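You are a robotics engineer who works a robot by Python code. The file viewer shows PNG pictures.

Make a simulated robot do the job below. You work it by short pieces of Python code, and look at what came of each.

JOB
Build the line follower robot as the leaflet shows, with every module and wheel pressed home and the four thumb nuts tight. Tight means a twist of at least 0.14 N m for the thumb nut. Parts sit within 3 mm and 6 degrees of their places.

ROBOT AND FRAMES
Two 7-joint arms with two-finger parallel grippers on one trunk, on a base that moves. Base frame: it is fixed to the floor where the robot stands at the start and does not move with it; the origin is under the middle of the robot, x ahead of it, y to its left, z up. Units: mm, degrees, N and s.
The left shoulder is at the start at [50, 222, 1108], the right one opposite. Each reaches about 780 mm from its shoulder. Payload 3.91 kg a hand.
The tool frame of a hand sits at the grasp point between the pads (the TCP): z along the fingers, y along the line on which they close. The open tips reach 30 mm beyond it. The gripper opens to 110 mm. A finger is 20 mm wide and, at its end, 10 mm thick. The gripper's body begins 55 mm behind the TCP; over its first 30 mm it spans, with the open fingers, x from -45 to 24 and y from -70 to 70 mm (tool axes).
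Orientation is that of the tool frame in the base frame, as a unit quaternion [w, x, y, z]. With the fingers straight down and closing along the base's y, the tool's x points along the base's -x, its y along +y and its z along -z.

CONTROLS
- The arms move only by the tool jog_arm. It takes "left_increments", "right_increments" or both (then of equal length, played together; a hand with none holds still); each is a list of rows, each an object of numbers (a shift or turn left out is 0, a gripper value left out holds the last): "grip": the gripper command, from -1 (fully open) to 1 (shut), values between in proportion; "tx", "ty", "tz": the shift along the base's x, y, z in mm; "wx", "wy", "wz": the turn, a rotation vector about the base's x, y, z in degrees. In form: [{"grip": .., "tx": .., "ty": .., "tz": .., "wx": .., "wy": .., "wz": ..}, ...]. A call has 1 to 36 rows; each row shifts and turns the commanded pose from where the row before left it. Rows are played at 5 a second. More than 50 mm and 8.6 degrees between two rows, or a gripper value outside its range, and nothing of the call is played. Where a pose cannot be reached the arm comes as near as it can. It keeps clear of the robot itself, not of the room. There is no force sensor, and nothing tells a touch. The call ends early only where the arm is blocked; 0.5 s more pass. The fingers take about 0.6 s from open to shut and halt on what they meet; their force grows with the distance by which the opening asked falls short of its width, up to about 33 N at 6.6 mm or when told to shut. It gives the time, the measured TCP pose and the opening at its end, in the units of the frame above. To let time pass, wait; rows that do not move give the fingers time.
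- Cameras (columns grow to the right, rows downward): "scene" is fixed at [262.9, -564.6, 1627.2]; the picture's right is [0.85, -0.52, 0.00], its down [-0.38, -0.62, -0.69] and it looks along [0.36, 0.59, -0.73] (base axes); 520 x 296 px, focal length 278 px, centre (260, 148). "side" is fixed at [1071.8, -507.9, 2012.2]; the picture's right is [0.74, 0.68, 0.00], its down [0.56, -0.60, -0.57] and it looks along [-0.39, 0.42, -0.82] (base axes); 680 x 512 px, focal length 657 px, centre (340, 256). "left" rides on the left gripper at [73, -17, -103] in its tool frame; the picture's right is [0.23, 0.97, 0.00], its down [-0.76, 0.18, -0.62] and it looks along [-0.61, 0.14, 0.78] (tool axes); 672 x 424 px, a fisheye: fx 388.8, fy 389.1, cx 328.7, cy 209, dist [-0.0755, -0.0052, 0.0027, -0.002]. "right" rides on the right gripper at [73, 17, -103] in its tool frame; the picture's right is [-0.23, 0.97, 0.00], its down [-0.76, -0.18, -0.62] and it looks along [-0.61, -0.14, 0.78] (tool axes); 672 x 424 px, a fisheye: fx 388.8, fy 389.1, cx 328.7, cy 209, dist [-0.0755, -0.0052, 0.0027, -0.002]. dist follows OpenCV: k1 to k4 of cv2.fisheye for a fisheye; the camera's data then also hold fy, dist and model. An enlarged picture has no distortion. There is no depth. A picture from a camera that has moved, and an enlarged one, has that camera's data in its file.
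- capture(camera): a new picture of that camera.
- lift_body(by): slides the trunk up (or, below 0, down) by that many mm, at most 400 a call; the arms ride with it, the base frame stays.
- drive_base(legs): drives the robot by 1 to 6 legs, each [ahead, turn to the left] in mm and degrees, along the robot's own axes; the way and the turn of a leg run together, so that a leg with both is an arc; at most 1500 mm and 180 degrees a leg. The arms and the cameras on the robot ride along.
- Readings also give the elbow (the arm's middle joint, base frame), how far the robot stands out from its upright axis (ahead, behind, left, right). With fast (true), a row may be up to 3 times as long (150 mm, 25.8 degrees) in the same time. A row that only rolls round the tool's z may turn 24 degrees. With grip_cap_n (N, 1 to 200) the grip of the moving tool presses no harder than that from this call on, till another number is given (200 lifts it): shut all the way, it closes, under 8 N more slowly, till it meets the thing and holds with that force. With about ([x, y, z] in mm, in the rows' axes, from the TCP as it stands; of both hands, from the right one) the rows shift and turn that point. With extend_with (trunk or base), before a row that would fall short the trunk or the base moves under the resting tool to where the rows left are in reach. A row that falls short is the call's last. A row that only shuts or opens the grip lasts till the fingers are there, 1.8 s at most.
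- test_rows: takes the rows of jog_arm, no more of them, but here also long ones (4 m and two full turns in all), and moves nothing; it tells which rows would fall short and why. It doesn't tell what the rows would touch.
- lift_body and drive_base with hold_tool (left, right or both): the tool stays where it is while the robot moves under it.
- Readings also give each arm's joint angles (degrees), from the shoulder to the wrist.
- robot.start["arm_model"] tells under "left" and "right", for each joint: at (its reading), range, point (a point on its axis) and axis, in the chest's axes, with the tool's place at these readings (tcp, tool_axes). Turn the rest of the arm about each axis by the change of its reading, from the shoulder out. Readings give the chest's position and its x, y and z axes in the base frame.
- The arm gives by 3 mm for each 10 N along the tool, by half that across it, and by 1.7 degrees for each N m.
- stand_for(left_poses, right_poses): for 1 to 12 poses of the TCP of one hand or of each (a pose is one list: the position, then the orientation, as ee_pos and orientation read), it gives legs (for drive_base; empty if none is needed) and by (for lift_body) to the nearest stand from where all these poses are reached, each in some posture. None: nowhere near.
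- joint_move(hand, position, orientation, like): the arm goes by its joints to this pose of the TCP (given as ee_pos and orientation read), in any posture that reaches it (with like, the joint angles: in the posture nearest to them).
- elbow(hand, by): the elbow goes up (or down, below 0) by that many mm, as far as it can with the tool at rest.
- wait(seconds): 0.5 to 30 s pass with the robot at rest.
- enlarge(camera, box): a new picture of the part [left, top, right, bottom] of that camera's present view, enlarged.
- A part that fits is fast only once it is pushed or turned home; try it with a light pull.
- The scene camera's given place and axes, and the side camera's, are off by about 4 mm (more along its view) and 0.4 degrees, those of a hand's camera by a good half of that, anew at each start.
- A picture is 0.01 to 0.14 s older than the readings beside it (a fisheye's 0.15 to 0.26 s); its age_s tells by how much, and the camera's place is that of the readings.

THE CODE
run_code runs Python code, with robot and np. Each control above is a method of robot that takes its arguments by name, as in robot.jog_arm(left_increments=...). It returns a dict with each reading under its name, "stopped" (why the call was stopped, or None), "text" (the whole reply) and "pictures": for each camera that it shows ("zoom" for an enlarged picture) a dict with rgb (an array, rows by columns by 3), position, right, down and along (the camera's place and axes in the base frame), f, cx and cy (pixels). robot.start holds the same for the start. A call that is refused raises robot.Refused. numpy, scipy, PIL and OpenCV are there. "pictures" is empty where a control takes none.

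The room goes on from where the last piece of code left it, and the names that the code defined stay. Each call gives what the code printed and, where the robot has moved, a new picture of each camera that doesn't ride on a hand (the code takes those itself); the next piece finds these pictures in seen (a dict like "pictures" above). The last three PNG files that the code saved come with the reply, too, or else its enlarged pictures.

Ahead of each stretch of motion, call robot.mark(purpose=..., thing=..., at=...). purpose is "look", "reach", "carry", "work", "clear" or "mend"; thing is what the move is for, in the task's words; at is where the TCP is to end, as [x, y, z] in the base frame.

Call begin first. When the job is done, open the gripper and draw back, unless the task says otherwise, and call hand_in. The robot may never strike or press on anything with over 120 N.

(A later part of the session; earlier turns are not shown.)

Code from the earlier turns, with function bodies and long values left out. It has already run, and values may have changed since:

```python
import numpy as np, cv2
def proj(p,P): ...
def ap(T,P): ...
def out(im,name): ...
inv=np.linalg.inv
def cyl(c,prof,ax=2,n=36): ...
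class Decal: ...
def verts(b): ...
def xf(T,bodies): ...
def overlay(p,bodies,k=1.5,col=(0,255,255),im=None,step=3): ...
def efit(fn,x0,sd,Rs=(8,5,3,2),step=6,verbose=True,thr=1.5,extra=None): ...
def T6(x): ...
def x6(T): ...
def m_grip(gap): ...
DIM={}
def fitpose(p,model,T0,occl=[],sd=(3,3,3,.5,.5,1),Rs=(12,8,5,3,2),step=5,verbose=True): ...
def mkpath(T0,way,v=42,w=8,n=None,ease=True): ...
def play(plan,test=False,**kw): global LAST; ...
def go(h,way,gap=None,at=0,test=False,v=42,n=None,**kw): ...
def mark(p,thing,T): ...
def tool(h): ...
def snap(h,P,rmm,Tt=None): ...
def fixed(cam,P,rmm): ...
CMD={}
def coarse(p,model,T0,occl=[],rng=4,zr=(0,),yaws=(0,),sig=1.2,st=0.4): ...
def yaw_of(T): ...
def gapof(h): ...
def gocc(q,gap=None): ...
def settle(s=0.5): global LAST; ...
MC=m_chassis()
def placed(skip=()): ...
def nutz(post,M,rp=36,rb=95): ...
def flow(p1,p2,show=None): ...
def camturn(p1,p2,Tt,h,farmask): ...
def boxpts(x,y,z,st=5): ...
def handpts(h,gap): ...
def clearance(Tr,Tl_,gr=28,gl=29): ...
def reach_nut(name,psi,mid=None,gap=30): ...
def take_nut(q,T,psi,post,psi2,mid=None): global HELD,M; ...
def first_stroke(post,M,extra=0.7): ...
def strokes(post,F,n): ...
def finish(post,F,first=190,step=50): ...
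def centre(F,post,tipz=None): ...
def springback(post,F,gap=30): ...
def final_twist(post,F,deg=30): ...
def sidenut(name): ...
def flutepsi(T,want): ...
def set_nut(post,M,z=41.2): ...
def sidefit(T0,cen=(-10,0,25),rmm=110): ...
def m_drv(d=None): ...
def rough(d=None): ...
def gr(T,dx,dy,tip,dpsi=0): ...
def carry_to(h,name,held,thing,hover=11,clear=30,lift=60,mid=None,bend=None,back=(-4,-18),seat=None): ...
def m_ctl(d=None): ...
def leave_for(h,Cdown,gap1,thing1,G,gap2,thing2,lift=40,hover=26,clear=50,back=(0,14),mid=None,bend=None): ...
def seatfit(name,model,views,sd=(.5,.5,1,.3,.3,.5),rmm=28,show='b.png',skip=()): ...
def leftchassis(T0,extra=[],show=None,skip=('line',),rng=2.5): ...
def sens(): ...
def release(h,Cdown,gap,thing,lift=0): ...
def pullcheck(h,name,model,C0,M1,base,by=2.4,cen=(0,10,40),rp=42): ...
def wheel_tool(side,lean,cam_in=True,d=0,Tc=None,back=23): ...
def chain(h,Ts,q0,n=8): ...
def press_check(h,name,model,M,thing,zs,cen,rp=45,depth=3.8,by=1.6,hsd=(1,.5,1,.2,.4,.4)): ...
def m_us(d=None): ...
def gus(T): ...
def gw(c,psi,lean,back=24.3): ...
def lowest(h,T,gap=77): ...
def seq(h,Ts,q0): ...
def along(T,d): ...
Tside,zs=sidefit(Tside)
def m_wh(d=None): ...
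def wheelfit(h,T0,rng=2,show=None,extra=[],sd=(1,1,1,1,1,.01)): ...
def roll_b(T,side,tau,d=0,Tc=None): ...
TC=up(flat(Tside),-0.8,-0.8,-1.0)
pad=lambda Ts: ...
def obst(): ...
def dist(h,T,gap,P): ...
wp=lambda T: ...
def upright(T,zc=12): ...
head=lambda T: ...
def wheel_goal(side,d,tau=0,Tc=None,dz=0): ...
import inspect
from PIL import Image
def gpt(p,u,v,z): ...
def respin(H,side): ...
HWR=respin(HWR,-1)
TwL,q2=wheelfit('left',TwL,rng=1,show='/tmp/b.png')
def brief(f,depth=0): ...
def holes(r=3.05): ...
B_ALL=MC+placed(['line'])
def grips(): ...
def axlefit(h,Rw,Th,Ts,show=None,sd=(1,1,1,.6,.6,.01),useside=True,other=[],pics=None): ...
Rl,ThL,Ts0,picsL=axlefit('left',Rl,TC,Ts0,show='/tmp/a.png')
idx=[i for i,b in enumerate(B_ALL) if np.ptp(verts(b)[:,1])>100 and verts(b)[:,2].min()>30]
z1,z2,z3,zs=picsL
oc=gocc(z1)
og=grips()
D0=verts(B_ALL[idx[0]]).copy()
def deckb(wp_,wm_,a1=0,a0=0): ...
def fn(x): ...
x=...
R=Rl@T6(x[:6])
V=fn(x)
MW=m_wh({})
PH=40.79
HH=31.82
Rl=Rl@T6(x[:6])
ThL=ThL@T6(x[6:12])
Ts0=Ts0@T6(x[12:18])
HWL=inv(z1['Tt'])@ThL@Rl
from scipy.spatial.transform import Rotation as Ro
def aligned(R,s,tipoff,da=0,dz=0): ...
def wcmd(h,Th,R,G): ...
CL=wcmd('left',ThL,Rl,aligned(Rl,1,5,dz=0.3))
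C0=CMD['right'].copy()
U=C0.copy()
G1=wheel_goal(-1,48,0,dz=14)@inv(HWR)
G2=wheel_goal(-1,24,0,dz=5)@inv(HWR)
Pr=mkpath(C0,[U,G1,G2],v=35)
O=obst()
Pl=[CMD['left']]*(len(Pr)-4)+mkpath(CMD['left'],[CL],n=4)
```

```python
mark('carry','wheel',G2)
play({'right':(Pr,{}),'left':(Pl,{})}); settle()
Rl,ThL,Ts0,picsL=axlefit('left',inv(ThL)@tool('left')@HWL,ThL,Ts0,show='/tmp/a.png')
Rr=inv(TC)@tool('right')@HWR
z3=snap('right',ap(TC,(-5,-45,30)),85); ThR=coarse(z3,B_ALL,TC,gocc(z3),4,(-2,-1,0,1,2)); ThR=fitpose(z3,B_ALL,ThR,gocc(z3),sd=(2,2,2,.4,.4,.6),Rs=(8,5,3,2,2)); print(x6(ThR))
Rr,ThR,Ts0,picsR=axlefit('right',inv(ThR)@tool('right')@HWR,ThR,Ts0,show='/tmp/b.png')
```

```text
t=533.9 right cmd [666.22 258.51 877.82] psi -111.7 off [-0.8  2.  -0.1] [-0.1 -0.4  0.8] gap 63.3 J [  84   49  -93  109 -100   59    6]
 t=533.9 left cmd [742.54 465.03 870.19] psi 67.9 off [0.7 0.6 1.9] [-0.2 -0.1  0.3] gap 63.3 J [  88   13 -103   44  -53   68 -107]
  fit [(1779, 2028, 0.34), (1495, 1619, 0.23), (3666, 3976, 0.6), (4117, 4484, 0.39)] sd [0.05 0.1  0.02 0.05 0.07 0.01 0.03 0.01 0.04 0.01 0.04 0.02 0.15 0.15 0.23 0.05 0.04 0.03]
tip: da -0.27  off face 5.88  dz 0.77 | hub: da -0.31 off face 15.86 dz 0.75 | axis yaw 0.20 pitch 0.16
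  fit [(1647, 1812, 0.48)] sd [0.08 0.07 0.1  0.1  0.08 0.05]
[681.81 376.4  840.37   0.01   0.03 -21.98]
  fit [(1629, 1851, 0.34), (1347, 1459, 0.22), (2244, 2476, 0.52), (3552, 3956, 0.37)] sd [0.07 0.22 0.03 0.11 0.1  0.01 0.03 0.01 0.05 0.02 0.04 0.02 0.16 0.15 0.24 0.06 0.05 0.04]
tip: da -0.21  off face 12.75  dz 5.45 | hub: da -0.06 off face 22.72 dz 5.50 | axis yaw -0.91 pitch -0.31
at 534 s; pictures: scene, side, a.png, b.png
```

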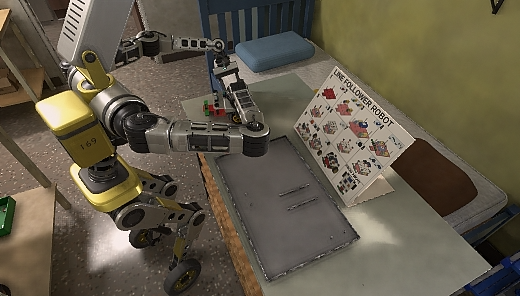

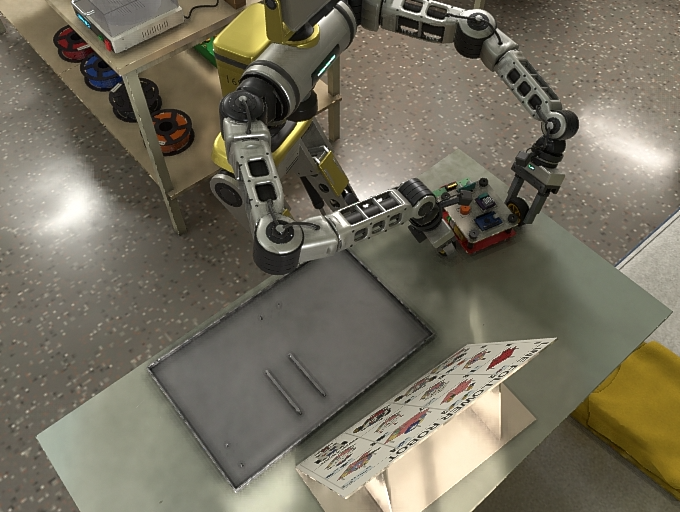

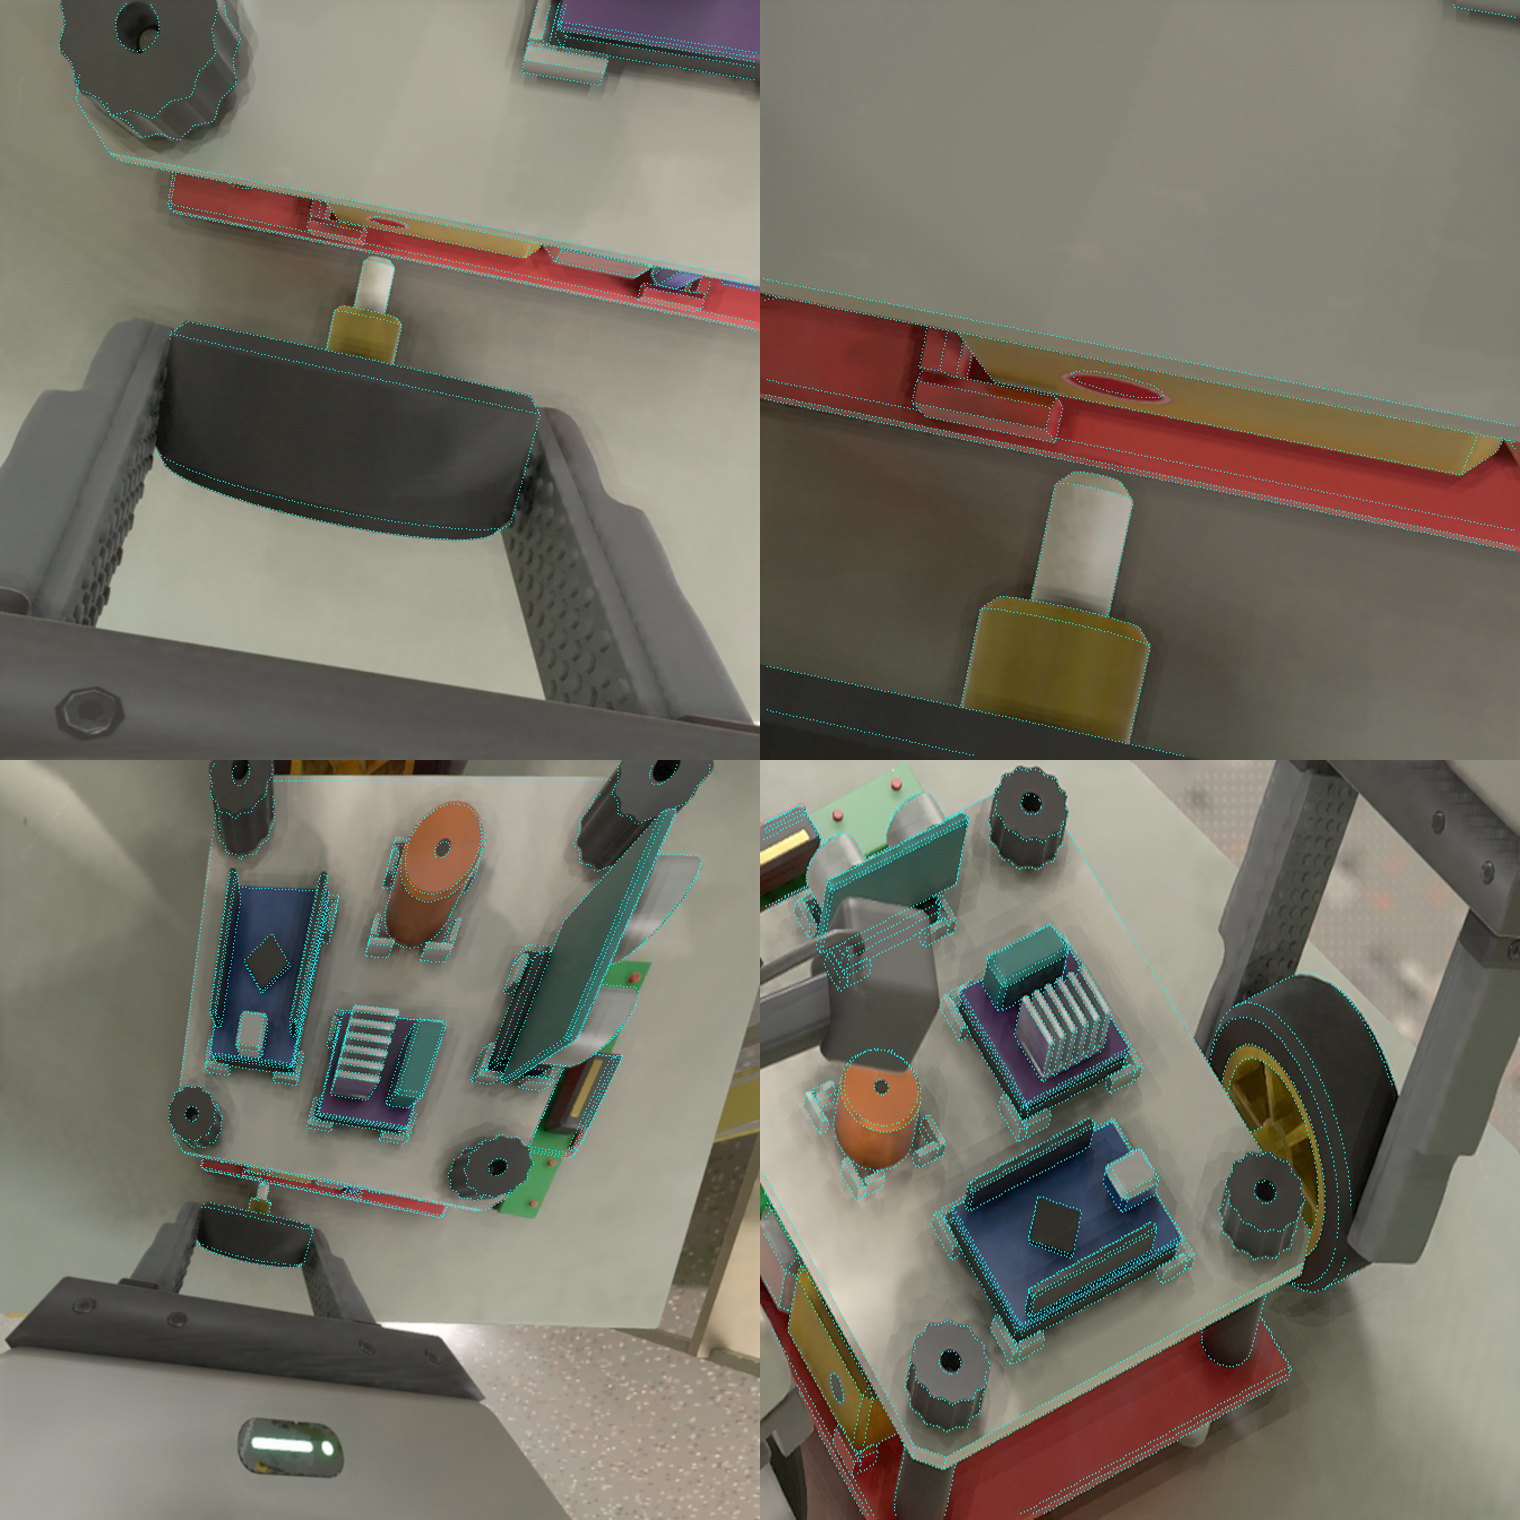

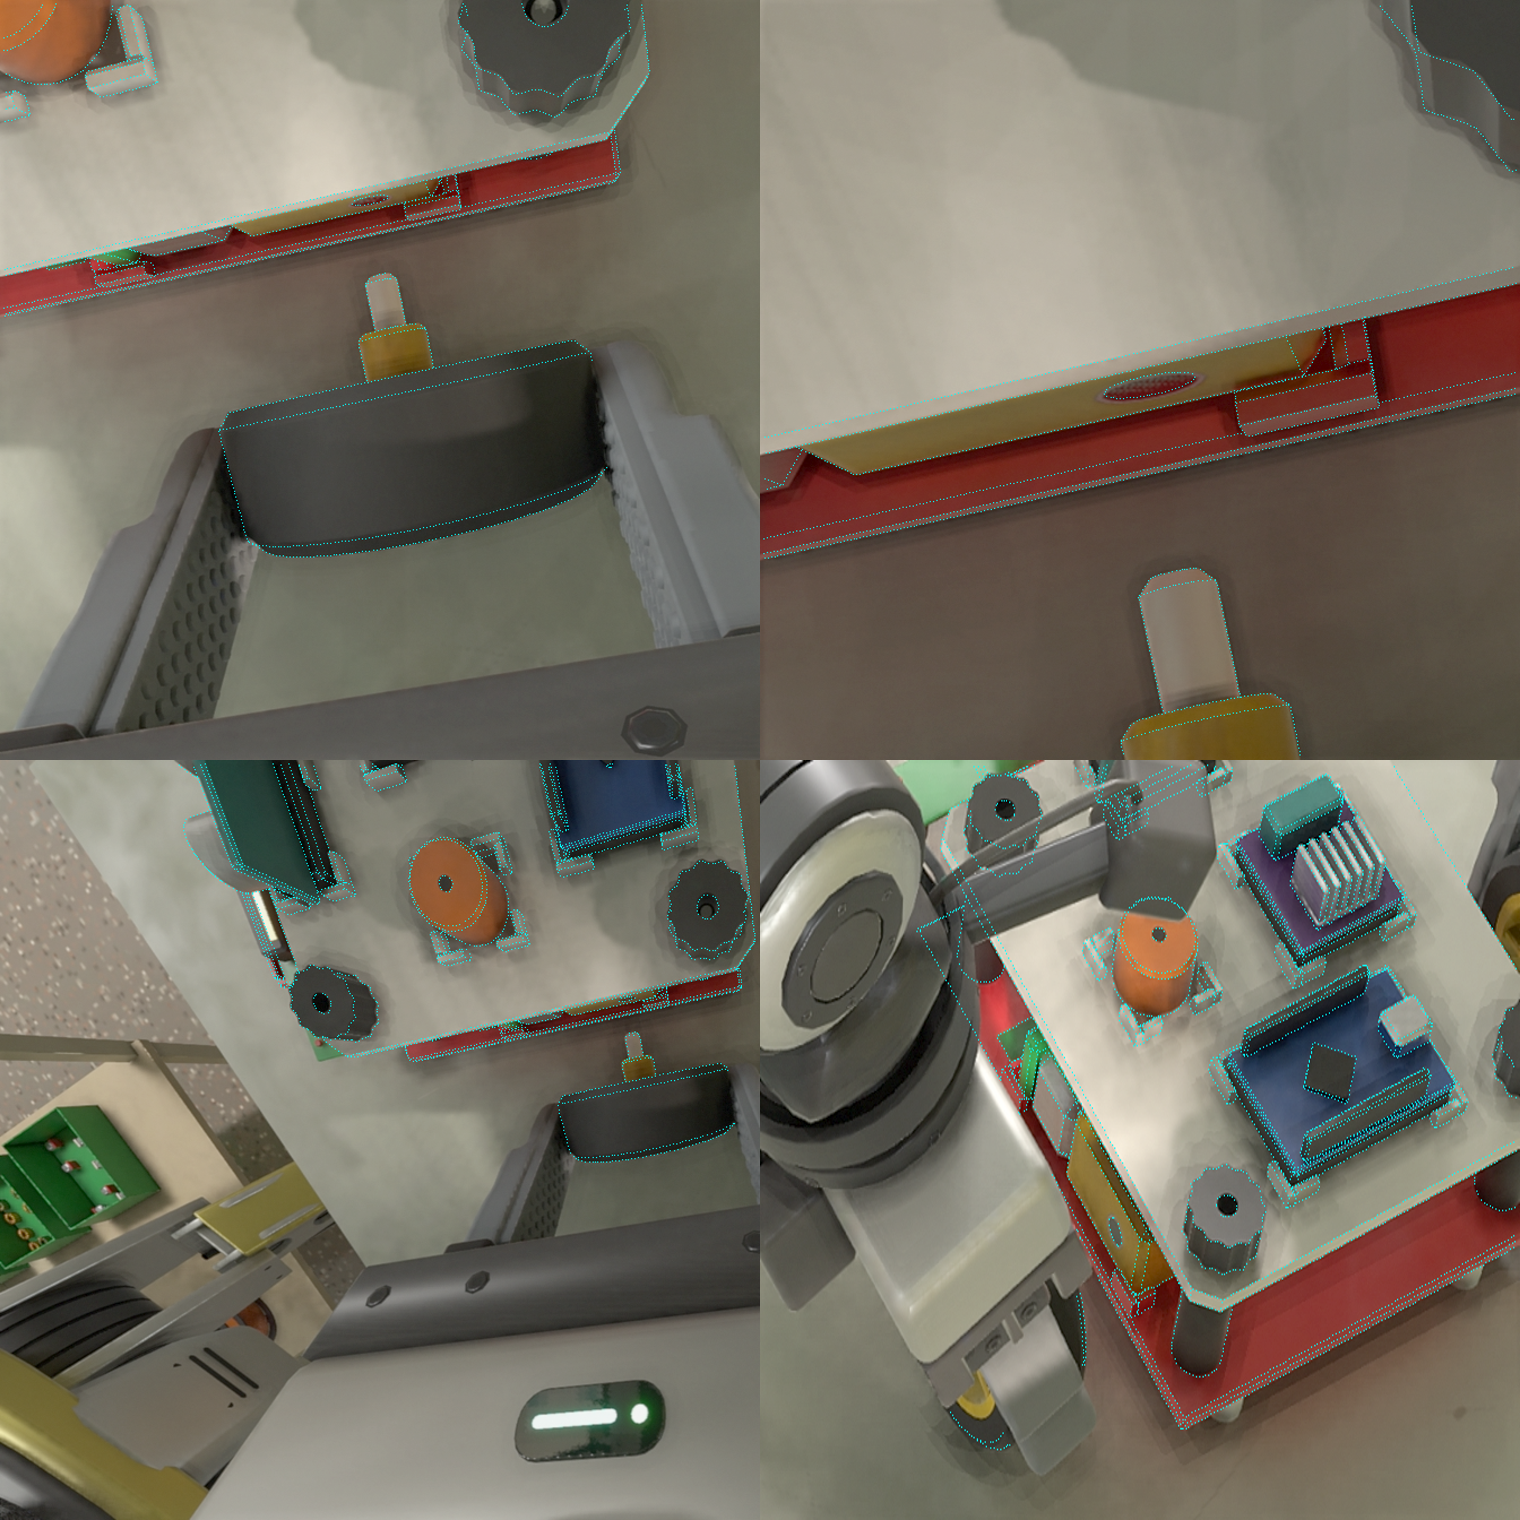

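```python
def report(h,R):
    s=1 if h=='left' else -1; tip=ap(R,(0,0,PH)); hub=ap(R,(0,0,HH))
    print(h,'tip: da %.2f off face %.2f dz %.2f | hub off face %.2f | yaw %.2f pitch %.2f'%(tip[0]-28,s*tip[1]-59.5,tip[2]-10.8,s*hub[1]-59.5,np.degrees(R[0,2]),np.degrees(R[2,2])))
def axlefit(h,Rw,Th,Ts,show=None,sd=(1,1,1,.6,.6,.01),useside=True,other=[],Rs=(9,6,4,3,2,2),HW=None):
    s=1 if h=='left' else -1
    Tt=tool(h); W=Th@Rw
    z1=snap(h,ap(W,(0,0,28)),55,Tt); z2=snap(h,ap(Th,(28,s*64,12)),20,Tt); z3=snap(h,ap(Th,(5,s*45,30)),75,Tt)
    zs=fixed('side',ap(Ts,(15,s*45,20)),80) if useside else None
    oc=gocc(z1); og=grips()
    def fn(x):
        B=B_ALL+xf(Rw@T6(x[:6]),MW)+other
        V=[(p,xf(Th@T6(x[6:12]),B)+oc) for p in (z1,z2,z3)]
        if useside: V.append((zs,xf(Ts@T6(x[12:18]),B)+og))
        return V
    x=efit(fn,np.zeros(18),list(sd)+[1.5,1.5,1.5,.4,.4,.5]+[1,1,.3,.2,.2,.4],Rs=Rs,step=4)
    R=Rw@T6(x[:6]); report(h,R); Tn=Th@T6(x[6:12]); print('   chassis',x6(Tn),'wheel in tool',ap(inv(Tt)@Tn@R,(0,0,12)),'wheel z %.2f'%ap(Tn@R,(0,0,12))[2])
    if show:
        V=fn(x); out(np.hstack([np.array(Image.fromarray(overlay(p,B,k=1.5)).resize((760,760))) for p,B in V[:2]]),show)
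    return R,Tn,Ts@T6(x[12:18]),(z1,z2,z3,zs)
HWR=inv(picsR[0]['Tt'])@ThR@Rr; HWL=inv(picsL[0]['Tt'])@ThL@Rl
print(x6(ThL),x6(ThR),ap(ThL@Rl,(0,0,12)),ap(ThR@Rr,(0,0,12)))
CR=wcmd('right',ThR,Rr,aligned(Rr,-1,4.5,dz=0.6)); print(np.round(CR[:3,3]-CMD['right'][:3,3],2),np.degrees(Ro.from_matrix(CR[:3,:3]@CMD['right'][:3,:3].T).as_rotvec()))
mark('carry','wheel',CR)
go('right',[CR],n=3); settle()
Rr,ThR,_,picsR=axlefit('right',inv(ThR)@tool('right')@HWR,ThR,Ts0,show='/tmp/b.png',useside=False)
Rl,ThL,Ts0,picsL=axlefit('left',inv(ThL)@tool('left')@HWL,ThL,Ts0,show='/tmp/a.png')
```

```text
[682.72 374.83 839.81   0.38   0.15 -22.06] [681.94 376.55 840.62   0.32  -0.09 -21.95] [743.86 452.06 851.76] [670.17 271.79 856.46]
[ 2.81  8.13 -5.02] [ 0.29 -0.11 -0.91]
 t=535.2 right cmd [669.03 266.65 872.8 ] psi -112.6 off [0.3 1.5 1.2] [-0.4 -0.4  0.1] gap 63.3 J [  83   48  -94  108 -102   58    9]
  fit [(1617, 1863, 0.43), (1420, 1576, 0.31), (2499, 2756, 0.53)] sd [0.05 0.16 0.02 0.05 0.06 0.01 0.03 0.01 0.04 0.01 0.03 0.02 1.   1.   0.3  0.2  0.2  0.4 ]
right tip: da 0.41 off face 5.04 dz 1.23 | hub off face 14.01 | yaw 0.46 pitch -0.40
   chassis [682.86 376.33 840.56   0.28  -0.23 -21.93] wheel in tool [ 1.45 -0.11 24.42] wheel z 852.37
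  fit [(1789, 2083, 0.32), (1520, 1660, 0.26), (2695, 3047, 0.56), (4056, 4411, 0.39)] sd [0.05 0.1  0.02 0.04 0.06 0.01 0.02 0.01 0.04 0.01 0.03 0.01 0.15 0.15 0.23 0.05 0.04 0.03]
left tip: da -0.32 off face 6.13 dz 0.87 | hub off face 15.10 | yaw 0.18 pitch 0.18
   chassis [682.73 374.82 839.57   0.33  -0.04 -22.08] wheel in tool [ 1.26  0.1  23.49] wheel z 851.68
at 536 s; pictures: scene, side, b.png, a.png
```

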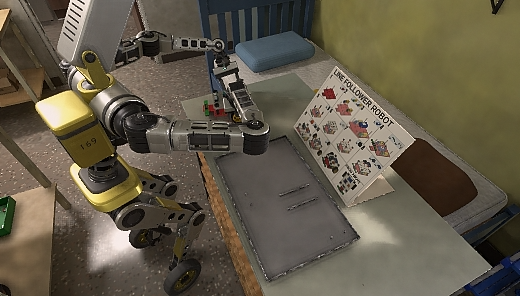

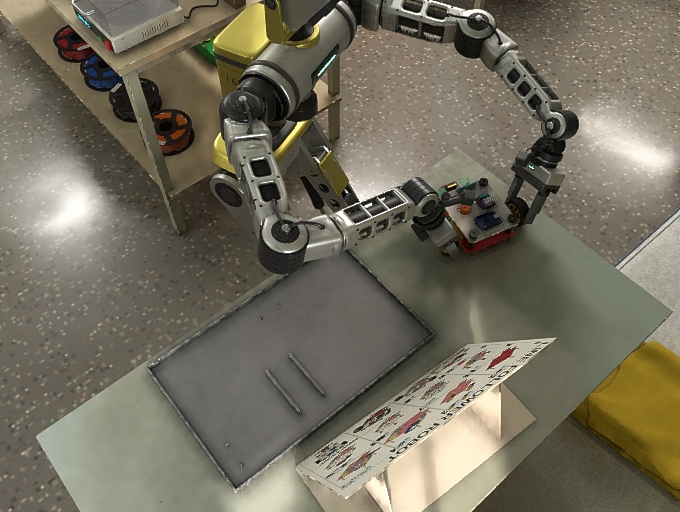

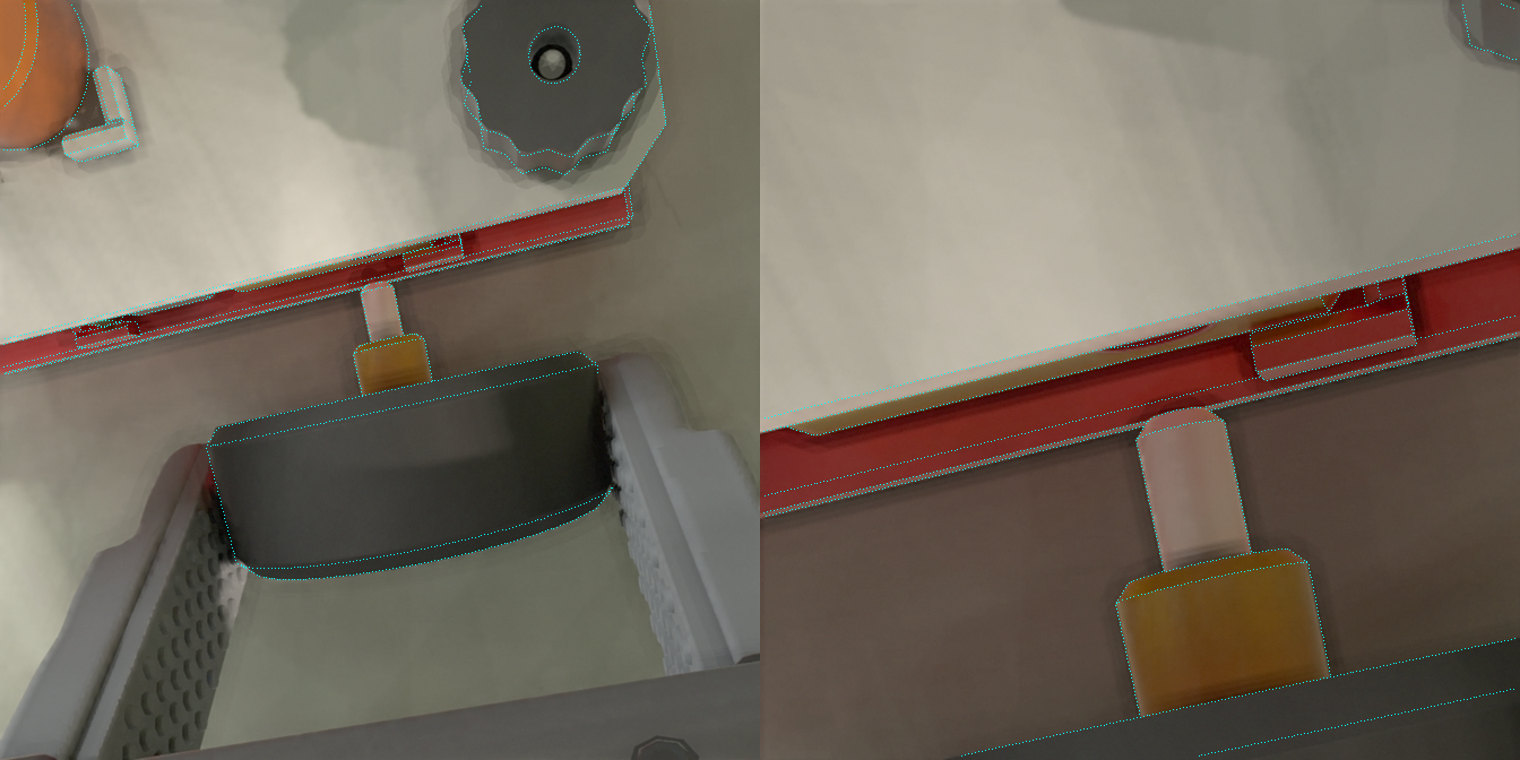

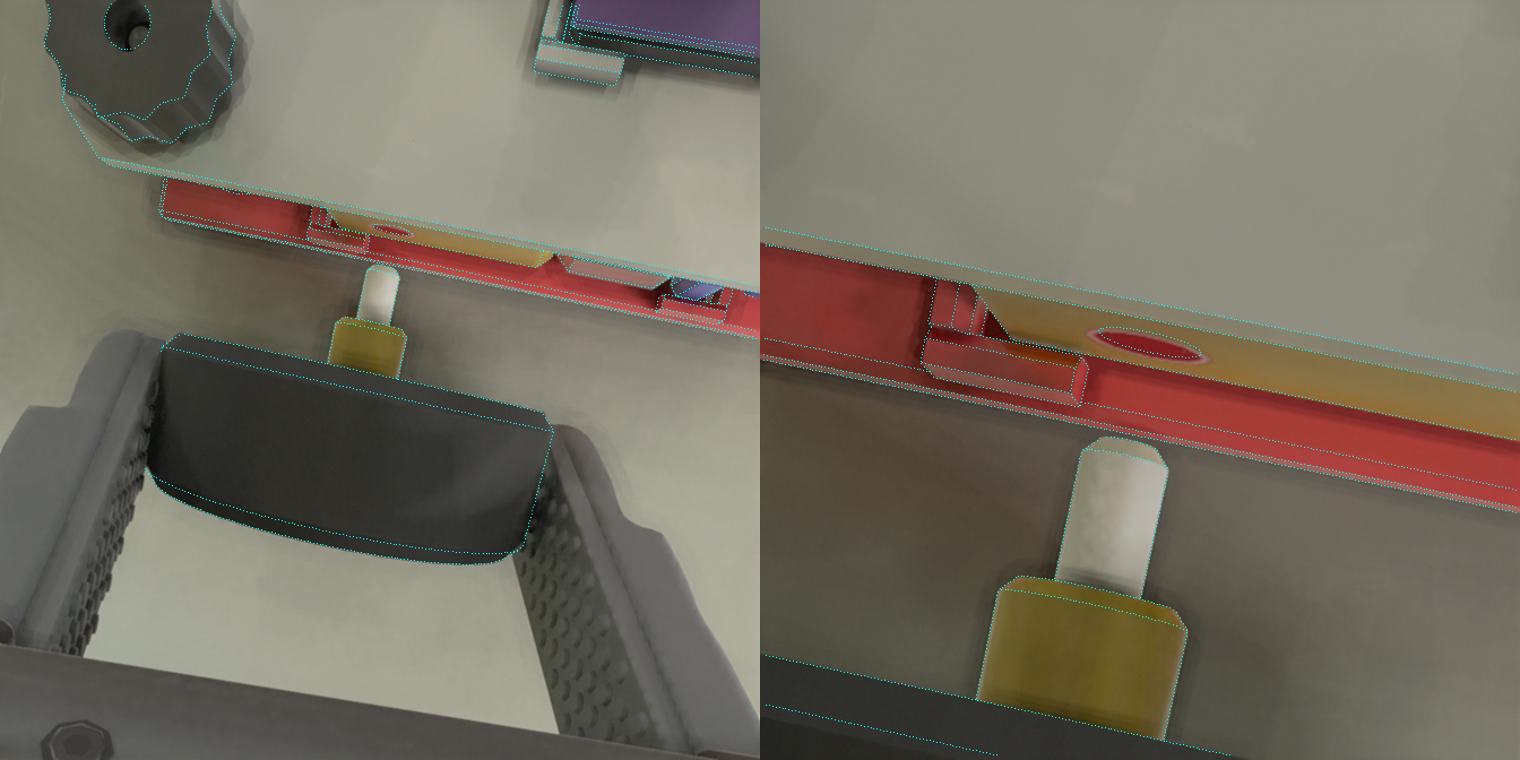

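```python
def dcmd(h,Th,da=0,din=0,dz=0):
    s=1 if h=='left' else -1; C=CMD[h].copy(); y=np.radians(yaw_of(Th)) if False else np.arctan2(Th[1,0],Th[0,0])
    a=np.array([np.cos(y),np.sin(y),0]); b=np.array([-np.sin(y),np.cos(y),0])
    C[:3,3]+=a*da-s*b*din+np.array([0,0,dz]); return C
def both(CL,CR,n=3):
    play({'left':(mkpath(CMD['left'],[CL],n=n),{}),'right':(mkpath(CMD['right'],[CR],n=n),{})}); settle()
def look2():
    global Rl,ThL,Ts0,picsL,Rr,ThR,picsR
    Rl,ThL,Ts0,picsL=axlefit('left',inv(ThL)@tool('left')@HWL,ThL,Ts0,show='/tmp/a.png')
    Rr,ThR,_,picsR=axlefit('right',inv(ThR)@tool('right')@HWR,ThR,Ts0,show='/tmp/b.png',useside=False)
    print('side chassis',x6(Ts0))
HWL=inv(picsL[0]['Tt'])@ThL@Rl; HWR=inv(picsR[0]['Tt'])@ThR@Rr
print('side chassis',x6(Ts0))
CL=dcmd('left',ThL,da=0.3,din=7.6); CR=dcmd('right',ThR,da=-0.4,din=6.5)
mark('work','wheel',CR)
both(CL,CR,n=4); look2()
```

```text
side chassis [683.79 376.51 840.25   0.05  -0.5  -22.03]
 t=536.9 left cmd [739.96 457.87 870.19] psi 67.9 off [1.  1.9 1.1] [ 0.  -0.1  0.1] gap 63.3 J [  88   13 -104   46  -54   68 -105]
 t=536.9 right cmd [671.09 272.83 872.8 ] psi -112.6 off [-0.3  0.7  1.9] [-0.5 -0.3  0.4] gap 63.3 J [  83   46  -94  107 -101   59    9]
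  fit [(1852, 2152, 0.4), (1433, 1662, 0.3), (3066, 3365, 0.59), (3941, 4314, 0.4)] sd [0.04 0.1  0.02 0.04 0.04 0.01 0.02 0.01 0.04 0.01 0.03 0.01 0.15 0.15 0.24 0.05 0.04 0.03]
left tip: da -0.00 off face -0.13 dz 0.80 | hub off face 8.84 | yaw 0.28 pitch 0.02
   chassis [682.6  375.06 839.5    0.34   0.03 -22.06] wheel in tool [ 1.26  0.1  23.53] wheel z 851.55
  fit [(1585, 1909, 0.41), (1202, 1453, 0.29), (2534, 2783, 0.58)] sd [0.04 0.16 0.02 0.05 0.05 0.01 0.03 0.01 0.04 0.02 0.03 0.01 1.   1.   0.3  0.2  0.2  0.4 ]
right tip: da 0.25 off face -0.60 dz 1.28 | hub off face 8.37 | yaw 0.38 pitch -0.57
   chassis [681.97 376.81 840.93   0.29  -0.2  -21.91] wheel in tool [ 1.51 -0.14 24.36] wheel z 852.88
side chassis [683.75 376.53 840.21   0.04  -0.49 -22.04]
at 537 s; pictures: scene, side, a.png, b.png
```

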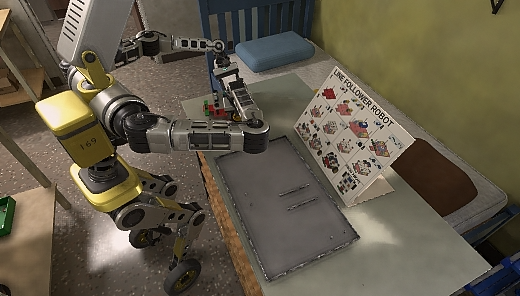

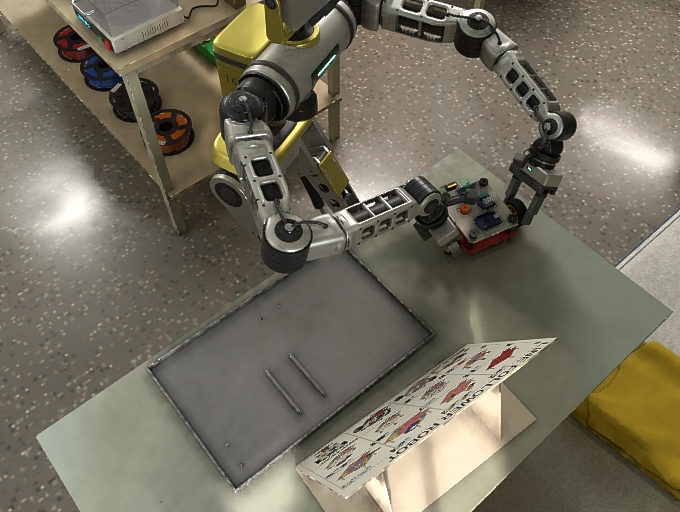

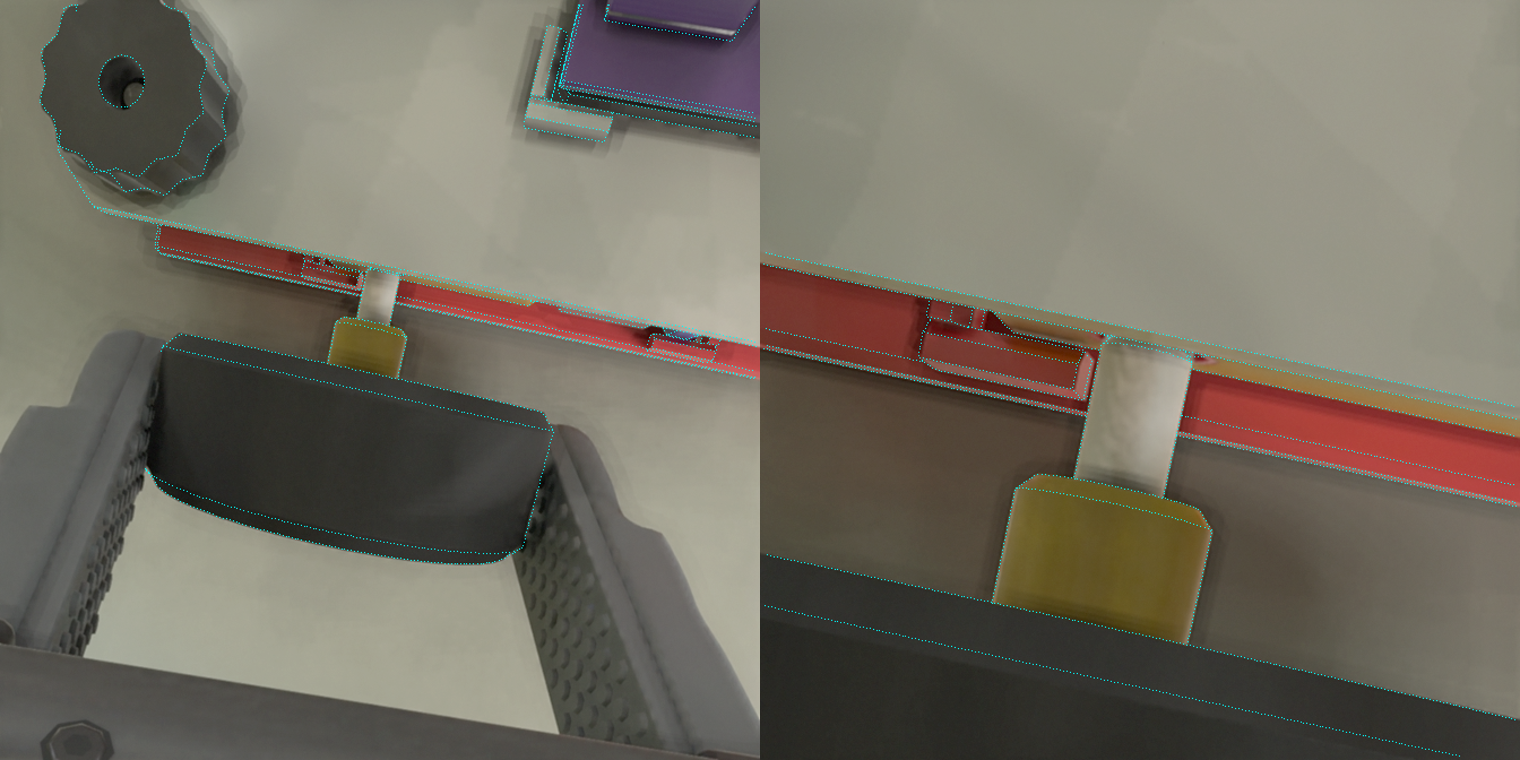

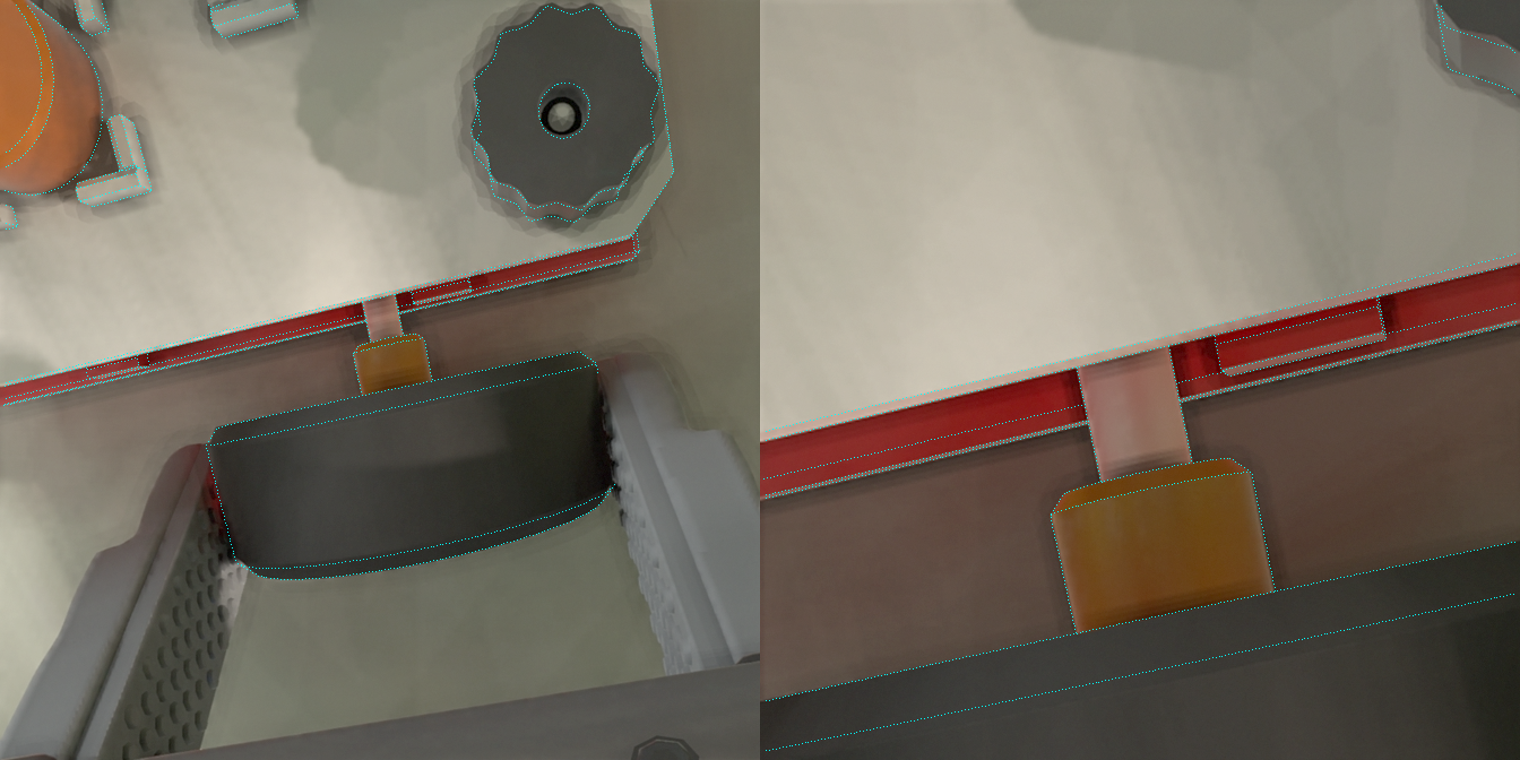

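```python
zf=fixed('side',ap(Ts0,(60,-15,-12)),50)
im=overlay(zf,xf(Ts0,B_ALL),k=2); out(im,'/tmp/a.png'); print(zf['rgb'].shape,zf['f'])
print([ (np.round(verts(b).min(0),1).tolist(),np.round(verts(b).max(0),1).tolist()) for b in MC if verts(b)[:,2].min()<-1])
```

```text
(512, 680, 3) 7476.5
[([-74.1, -63.0, -4.0], [72.0, 63.0, 0.0]), ([-121.9, -22.0, -4.0], [-73.2, 22.0, -0.0])]
at 537 s; pictures: a.png
```

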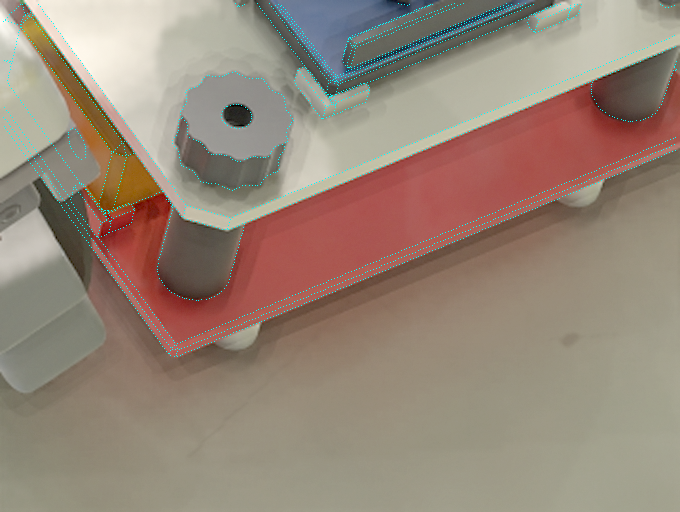

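```python
from scipy.optimize import least_squares
zf2=fixed('side',ap(Ts0,(62,-5,-8)),45)
im=zf['rgb']
out(np.hstack([np.array(Image.fromarray(im[300:370,200:280]).resize((800,700),Image.BICUBIC)),np.array(Image.fromarray(im[160:230,540:620]).resize((800,700),Image.BICUBIC))]),'/tmp/a.png')
def rs(x): 
    a,b,z=x; u=proj(zf,ap(Ts0,np.array([[a,-b,z],[a,b,z]]))); return (u-np.array([[238,333],[580,190]])).ravel()
r=least_squares(rs,[60,40,-18]); print(r.x,r.fun)
```

```text
[ 64.01  39.87 -18.76] [-0.25 -0.61  0.26  0.62]
at 537 s; pictures: a.png
```

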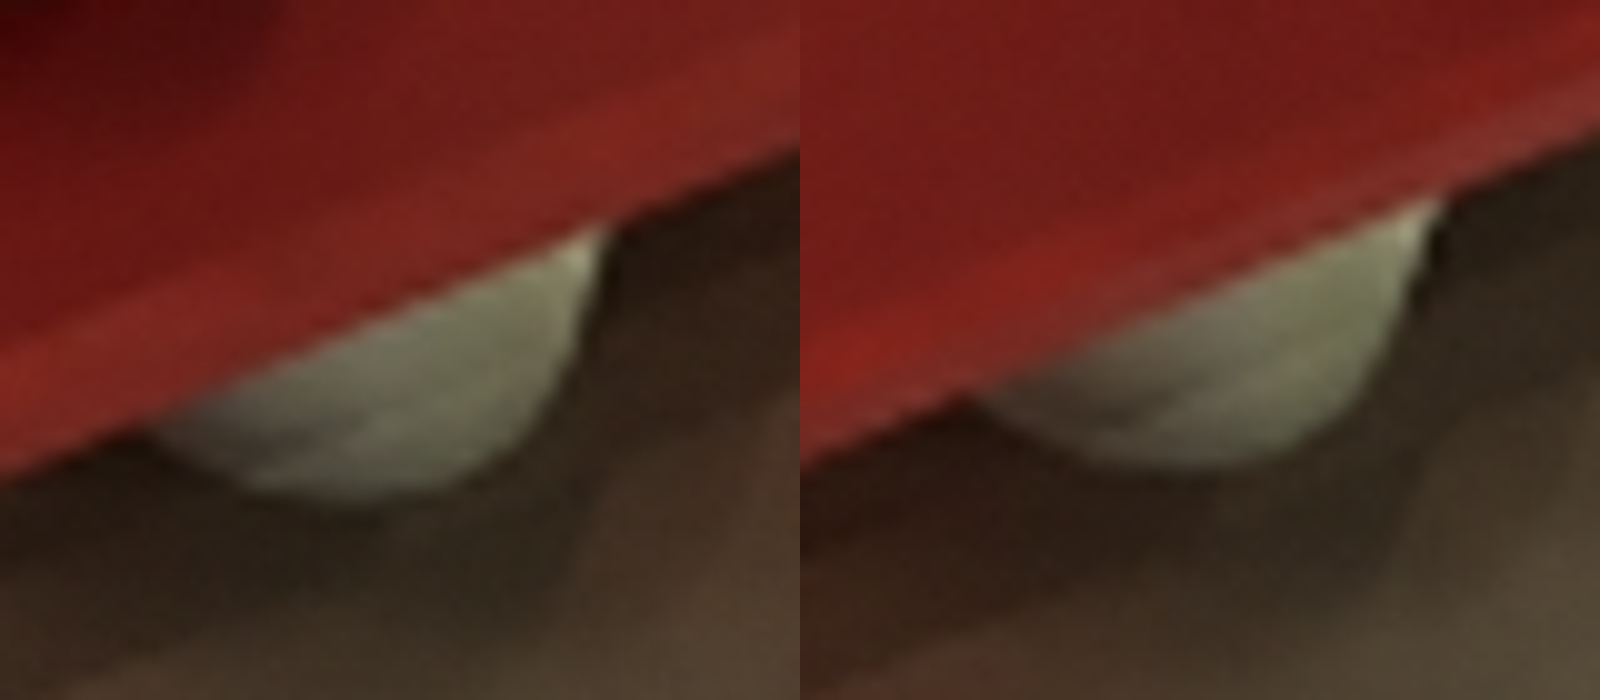

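```python
g2=np.clip(zf['rgb'].astype(float)*2,0,255).astype(np.uint8)
for kind in ('cone','ball'):
  for z00 in (-21,-22.5):
    def foot(x):
        a,b,z,r,c=x
        if kind=='cone': pr=[(r-c,z),(r,z+c),(r,-4)]
        else: pr=[(r-c+c*np.sin(t),z+c-c*np.cos(t)) for t in np.radians([0.1,22,45,68,90])]+[(r,-4)]
        return [cyl([a,s*b,0],pr,n=32) for s in (1,-1)]
    fn=lambda x:[(zf,xf(Ts0,foot(x)+[MC[0]]))]
    x=efit(fn,[64,40,z00,5,1.5 if kind=='cone' else 3],[2,2,2,1,1],Rs=(6,4,3,2,2),step=1.5); print(kind,np.round(x,2))
  o=overlay(zf,fn(x)[0][1],k=2,step=2); out(np.hstack([np.array(Image.fromarray(o[300:370,200:280]).resize((640,560),Image.BICUBIC)),np.array(Image.fromarray(o[160:230,540:620]).resize((640,560),Image.BICUBIC))]),'/tmp/%s.png'%kind)
```

```text
fit [(1450, 1891, 0.43)] sd [0.38 0.13 0.93 0.33 0.9 ]
cone [ 63.48  39.99 -19.87   5.61   1.78]
  fit [(1444, 1908, 0.43)] sd [0.18 0.13 0.93 0.16 0.9 ]
cone [ 64.84  39.97 -22.36   4.56   1.53]
  fit [(1451, 1870, 0.42)] sd [0.29 0.1  0.64 0.25 0.9 ]
ball [ 62.09  39.97 -21.65   5.05   2.77]
  fit [(1447, 1906, 0.43)] sd [0.18 0.13 0.7  0.16 0.91]
ball [ 64.68  39.91 -22.56   4.77   3.07]
at 537 s; pictures: cone.png, ball.png
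```

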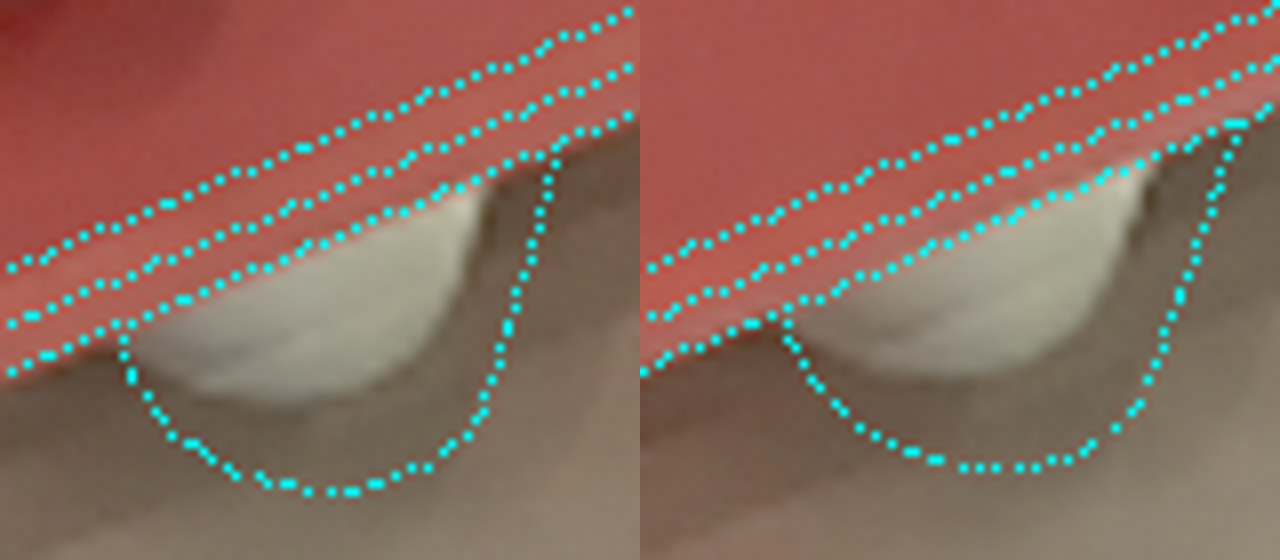

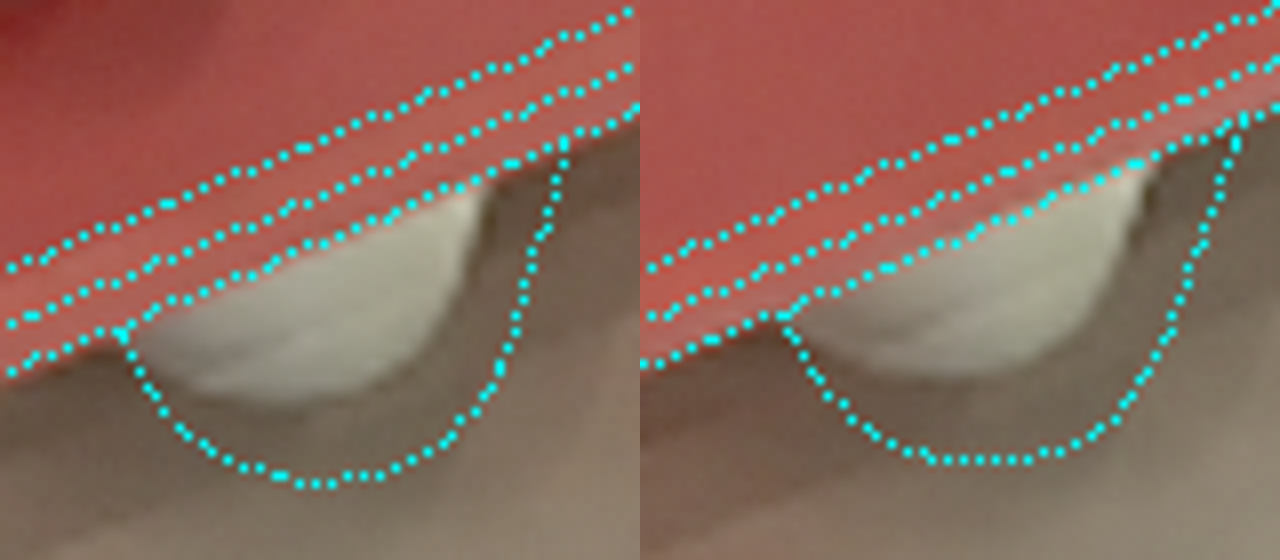

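```python
E1=np.array([(200,470),(270,497),(350,505),(430,495),(500,460),(550,405)])/10+[200-.5,300-.5]
E2=np.array([(230,440),(300,465),(380,470),(460,460),(530,425),(580,360)])/10+[540-.5,160-.5]
def rs(x):
    a,b,z,r=x; P=ap(Ts0,np.array([[a,-b,z],[a,b,z]])); u=proj(zf,P); d=np.linalg.norm(P-zf['position'],axis=1)
    return np.r_[np.linalg.norm(E1-u[0],axis=1)-r*zf['f']/d[0],np.linalg.norm(E2-u[1],axis=1)-r*zf['f']/d[1]]
r=least_squares(rs,[63,40,-18,4.5]); print(np.round(r.x,2),np.round(r.fun,2),'table at',r.x[2]-r.x[3],'hole above table',10.8-(r.x[2]-r.x[3]))
for rr in (4,4.5,5): 
    r=least_squares(lambda x:rs([*x,rr]),[63,40,-18]); print(rr,np.round(r.x,2),np.round(np.std(r.fun),2),10.8-(r.x[2]-rr))
```

```text
[ 62.22  39.96 -17.84   5.37] [ 0.27  0.1   0.07  0.65  0.82  0.29  0.15 -0.41 -0.87 -0.29  0.02 -0.84] table at -23.204871579139354 hole above table 34.004871579139355
4 [ 63.22  39.98 -19.17] 1.18 33.97483881195898
4.5 [ 62.85  39.97 -18.68] 0.78 33.97809235834953
5 [ 62.48  39.97 -18.19] 0.55 33.990336881283746
at 537 s; pictures: none, as the robot has not moved
```

```python
CL=dcmd('left',ThL,da=0,din=0.8,dz=-0.8); CR=dcmd('right',ThR,da=-0.2,din=0.8,dz=-0.9)
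mark('work','wheel',CR)
both(CL,CR,n=2); look2()
```

```text
t=538.0 left cmd [739.66 457.13 869.39] psi 67.9 off [0.5 1.1 2.8] [ 0.  -0.   0.2] gap 63.3 J [  88   13 -104   46  -54   68 -105]
 t=538.0 right cmd [671.2  273.64 871.9 ] psi -112.6 off [-0.5  0.2  1.1] [-0.5 -0.3  0.4] gap 63.3 J [  83   46  -94  107 -102   59    9]
  fit [(1709, 2149, 0.5), (1346, 1620, 0.36), (3035, 3324, 0.9), (3897, 4297, 0.39)] sd [0.04 0.11 0.02 0.05 0.04 0.01 0.03 0.01 0.05 0.02 0.04 0.02 0.15 0.16 0.24 0.05 0.04 0.03]
left tip: da 0.06 off face -1.07 dz 0.79 | hub off face 7.90 | yaw 0.18 pitch -0.65
   chassis [681.73 374.92 841.05  -0.34   0.11 -21.95] wheel in tool [ 1.28  0.11 23.39] wheel z 852.41
  fit [(1597, 1946, 0.43), (1195, 1429, 0.31), (2574, 2821, 0.55)] sd [0.04 0.18 0.02 0.05 0.05 0.01 0.03 0.01 0.04 0.02 0.04 0.02 1.   1.   0.3  0.2  0.2  0.4 ]
right tip: da 0.01 off face -1.26 dz 1.13 | hub off face 7.71 | yaw 0.45 pitch -0.52
   chassis [682.22 376.59 839.53   0.32  -0.13 -21.87] wheel in tool [ 1.47 -0.16 24.47] wheel z 851.24
side chassis [683.78 376.54 840.22   0.07  -0.5  -22.05]
at 539 s; pictures: scene, side, a.png, b.png
```

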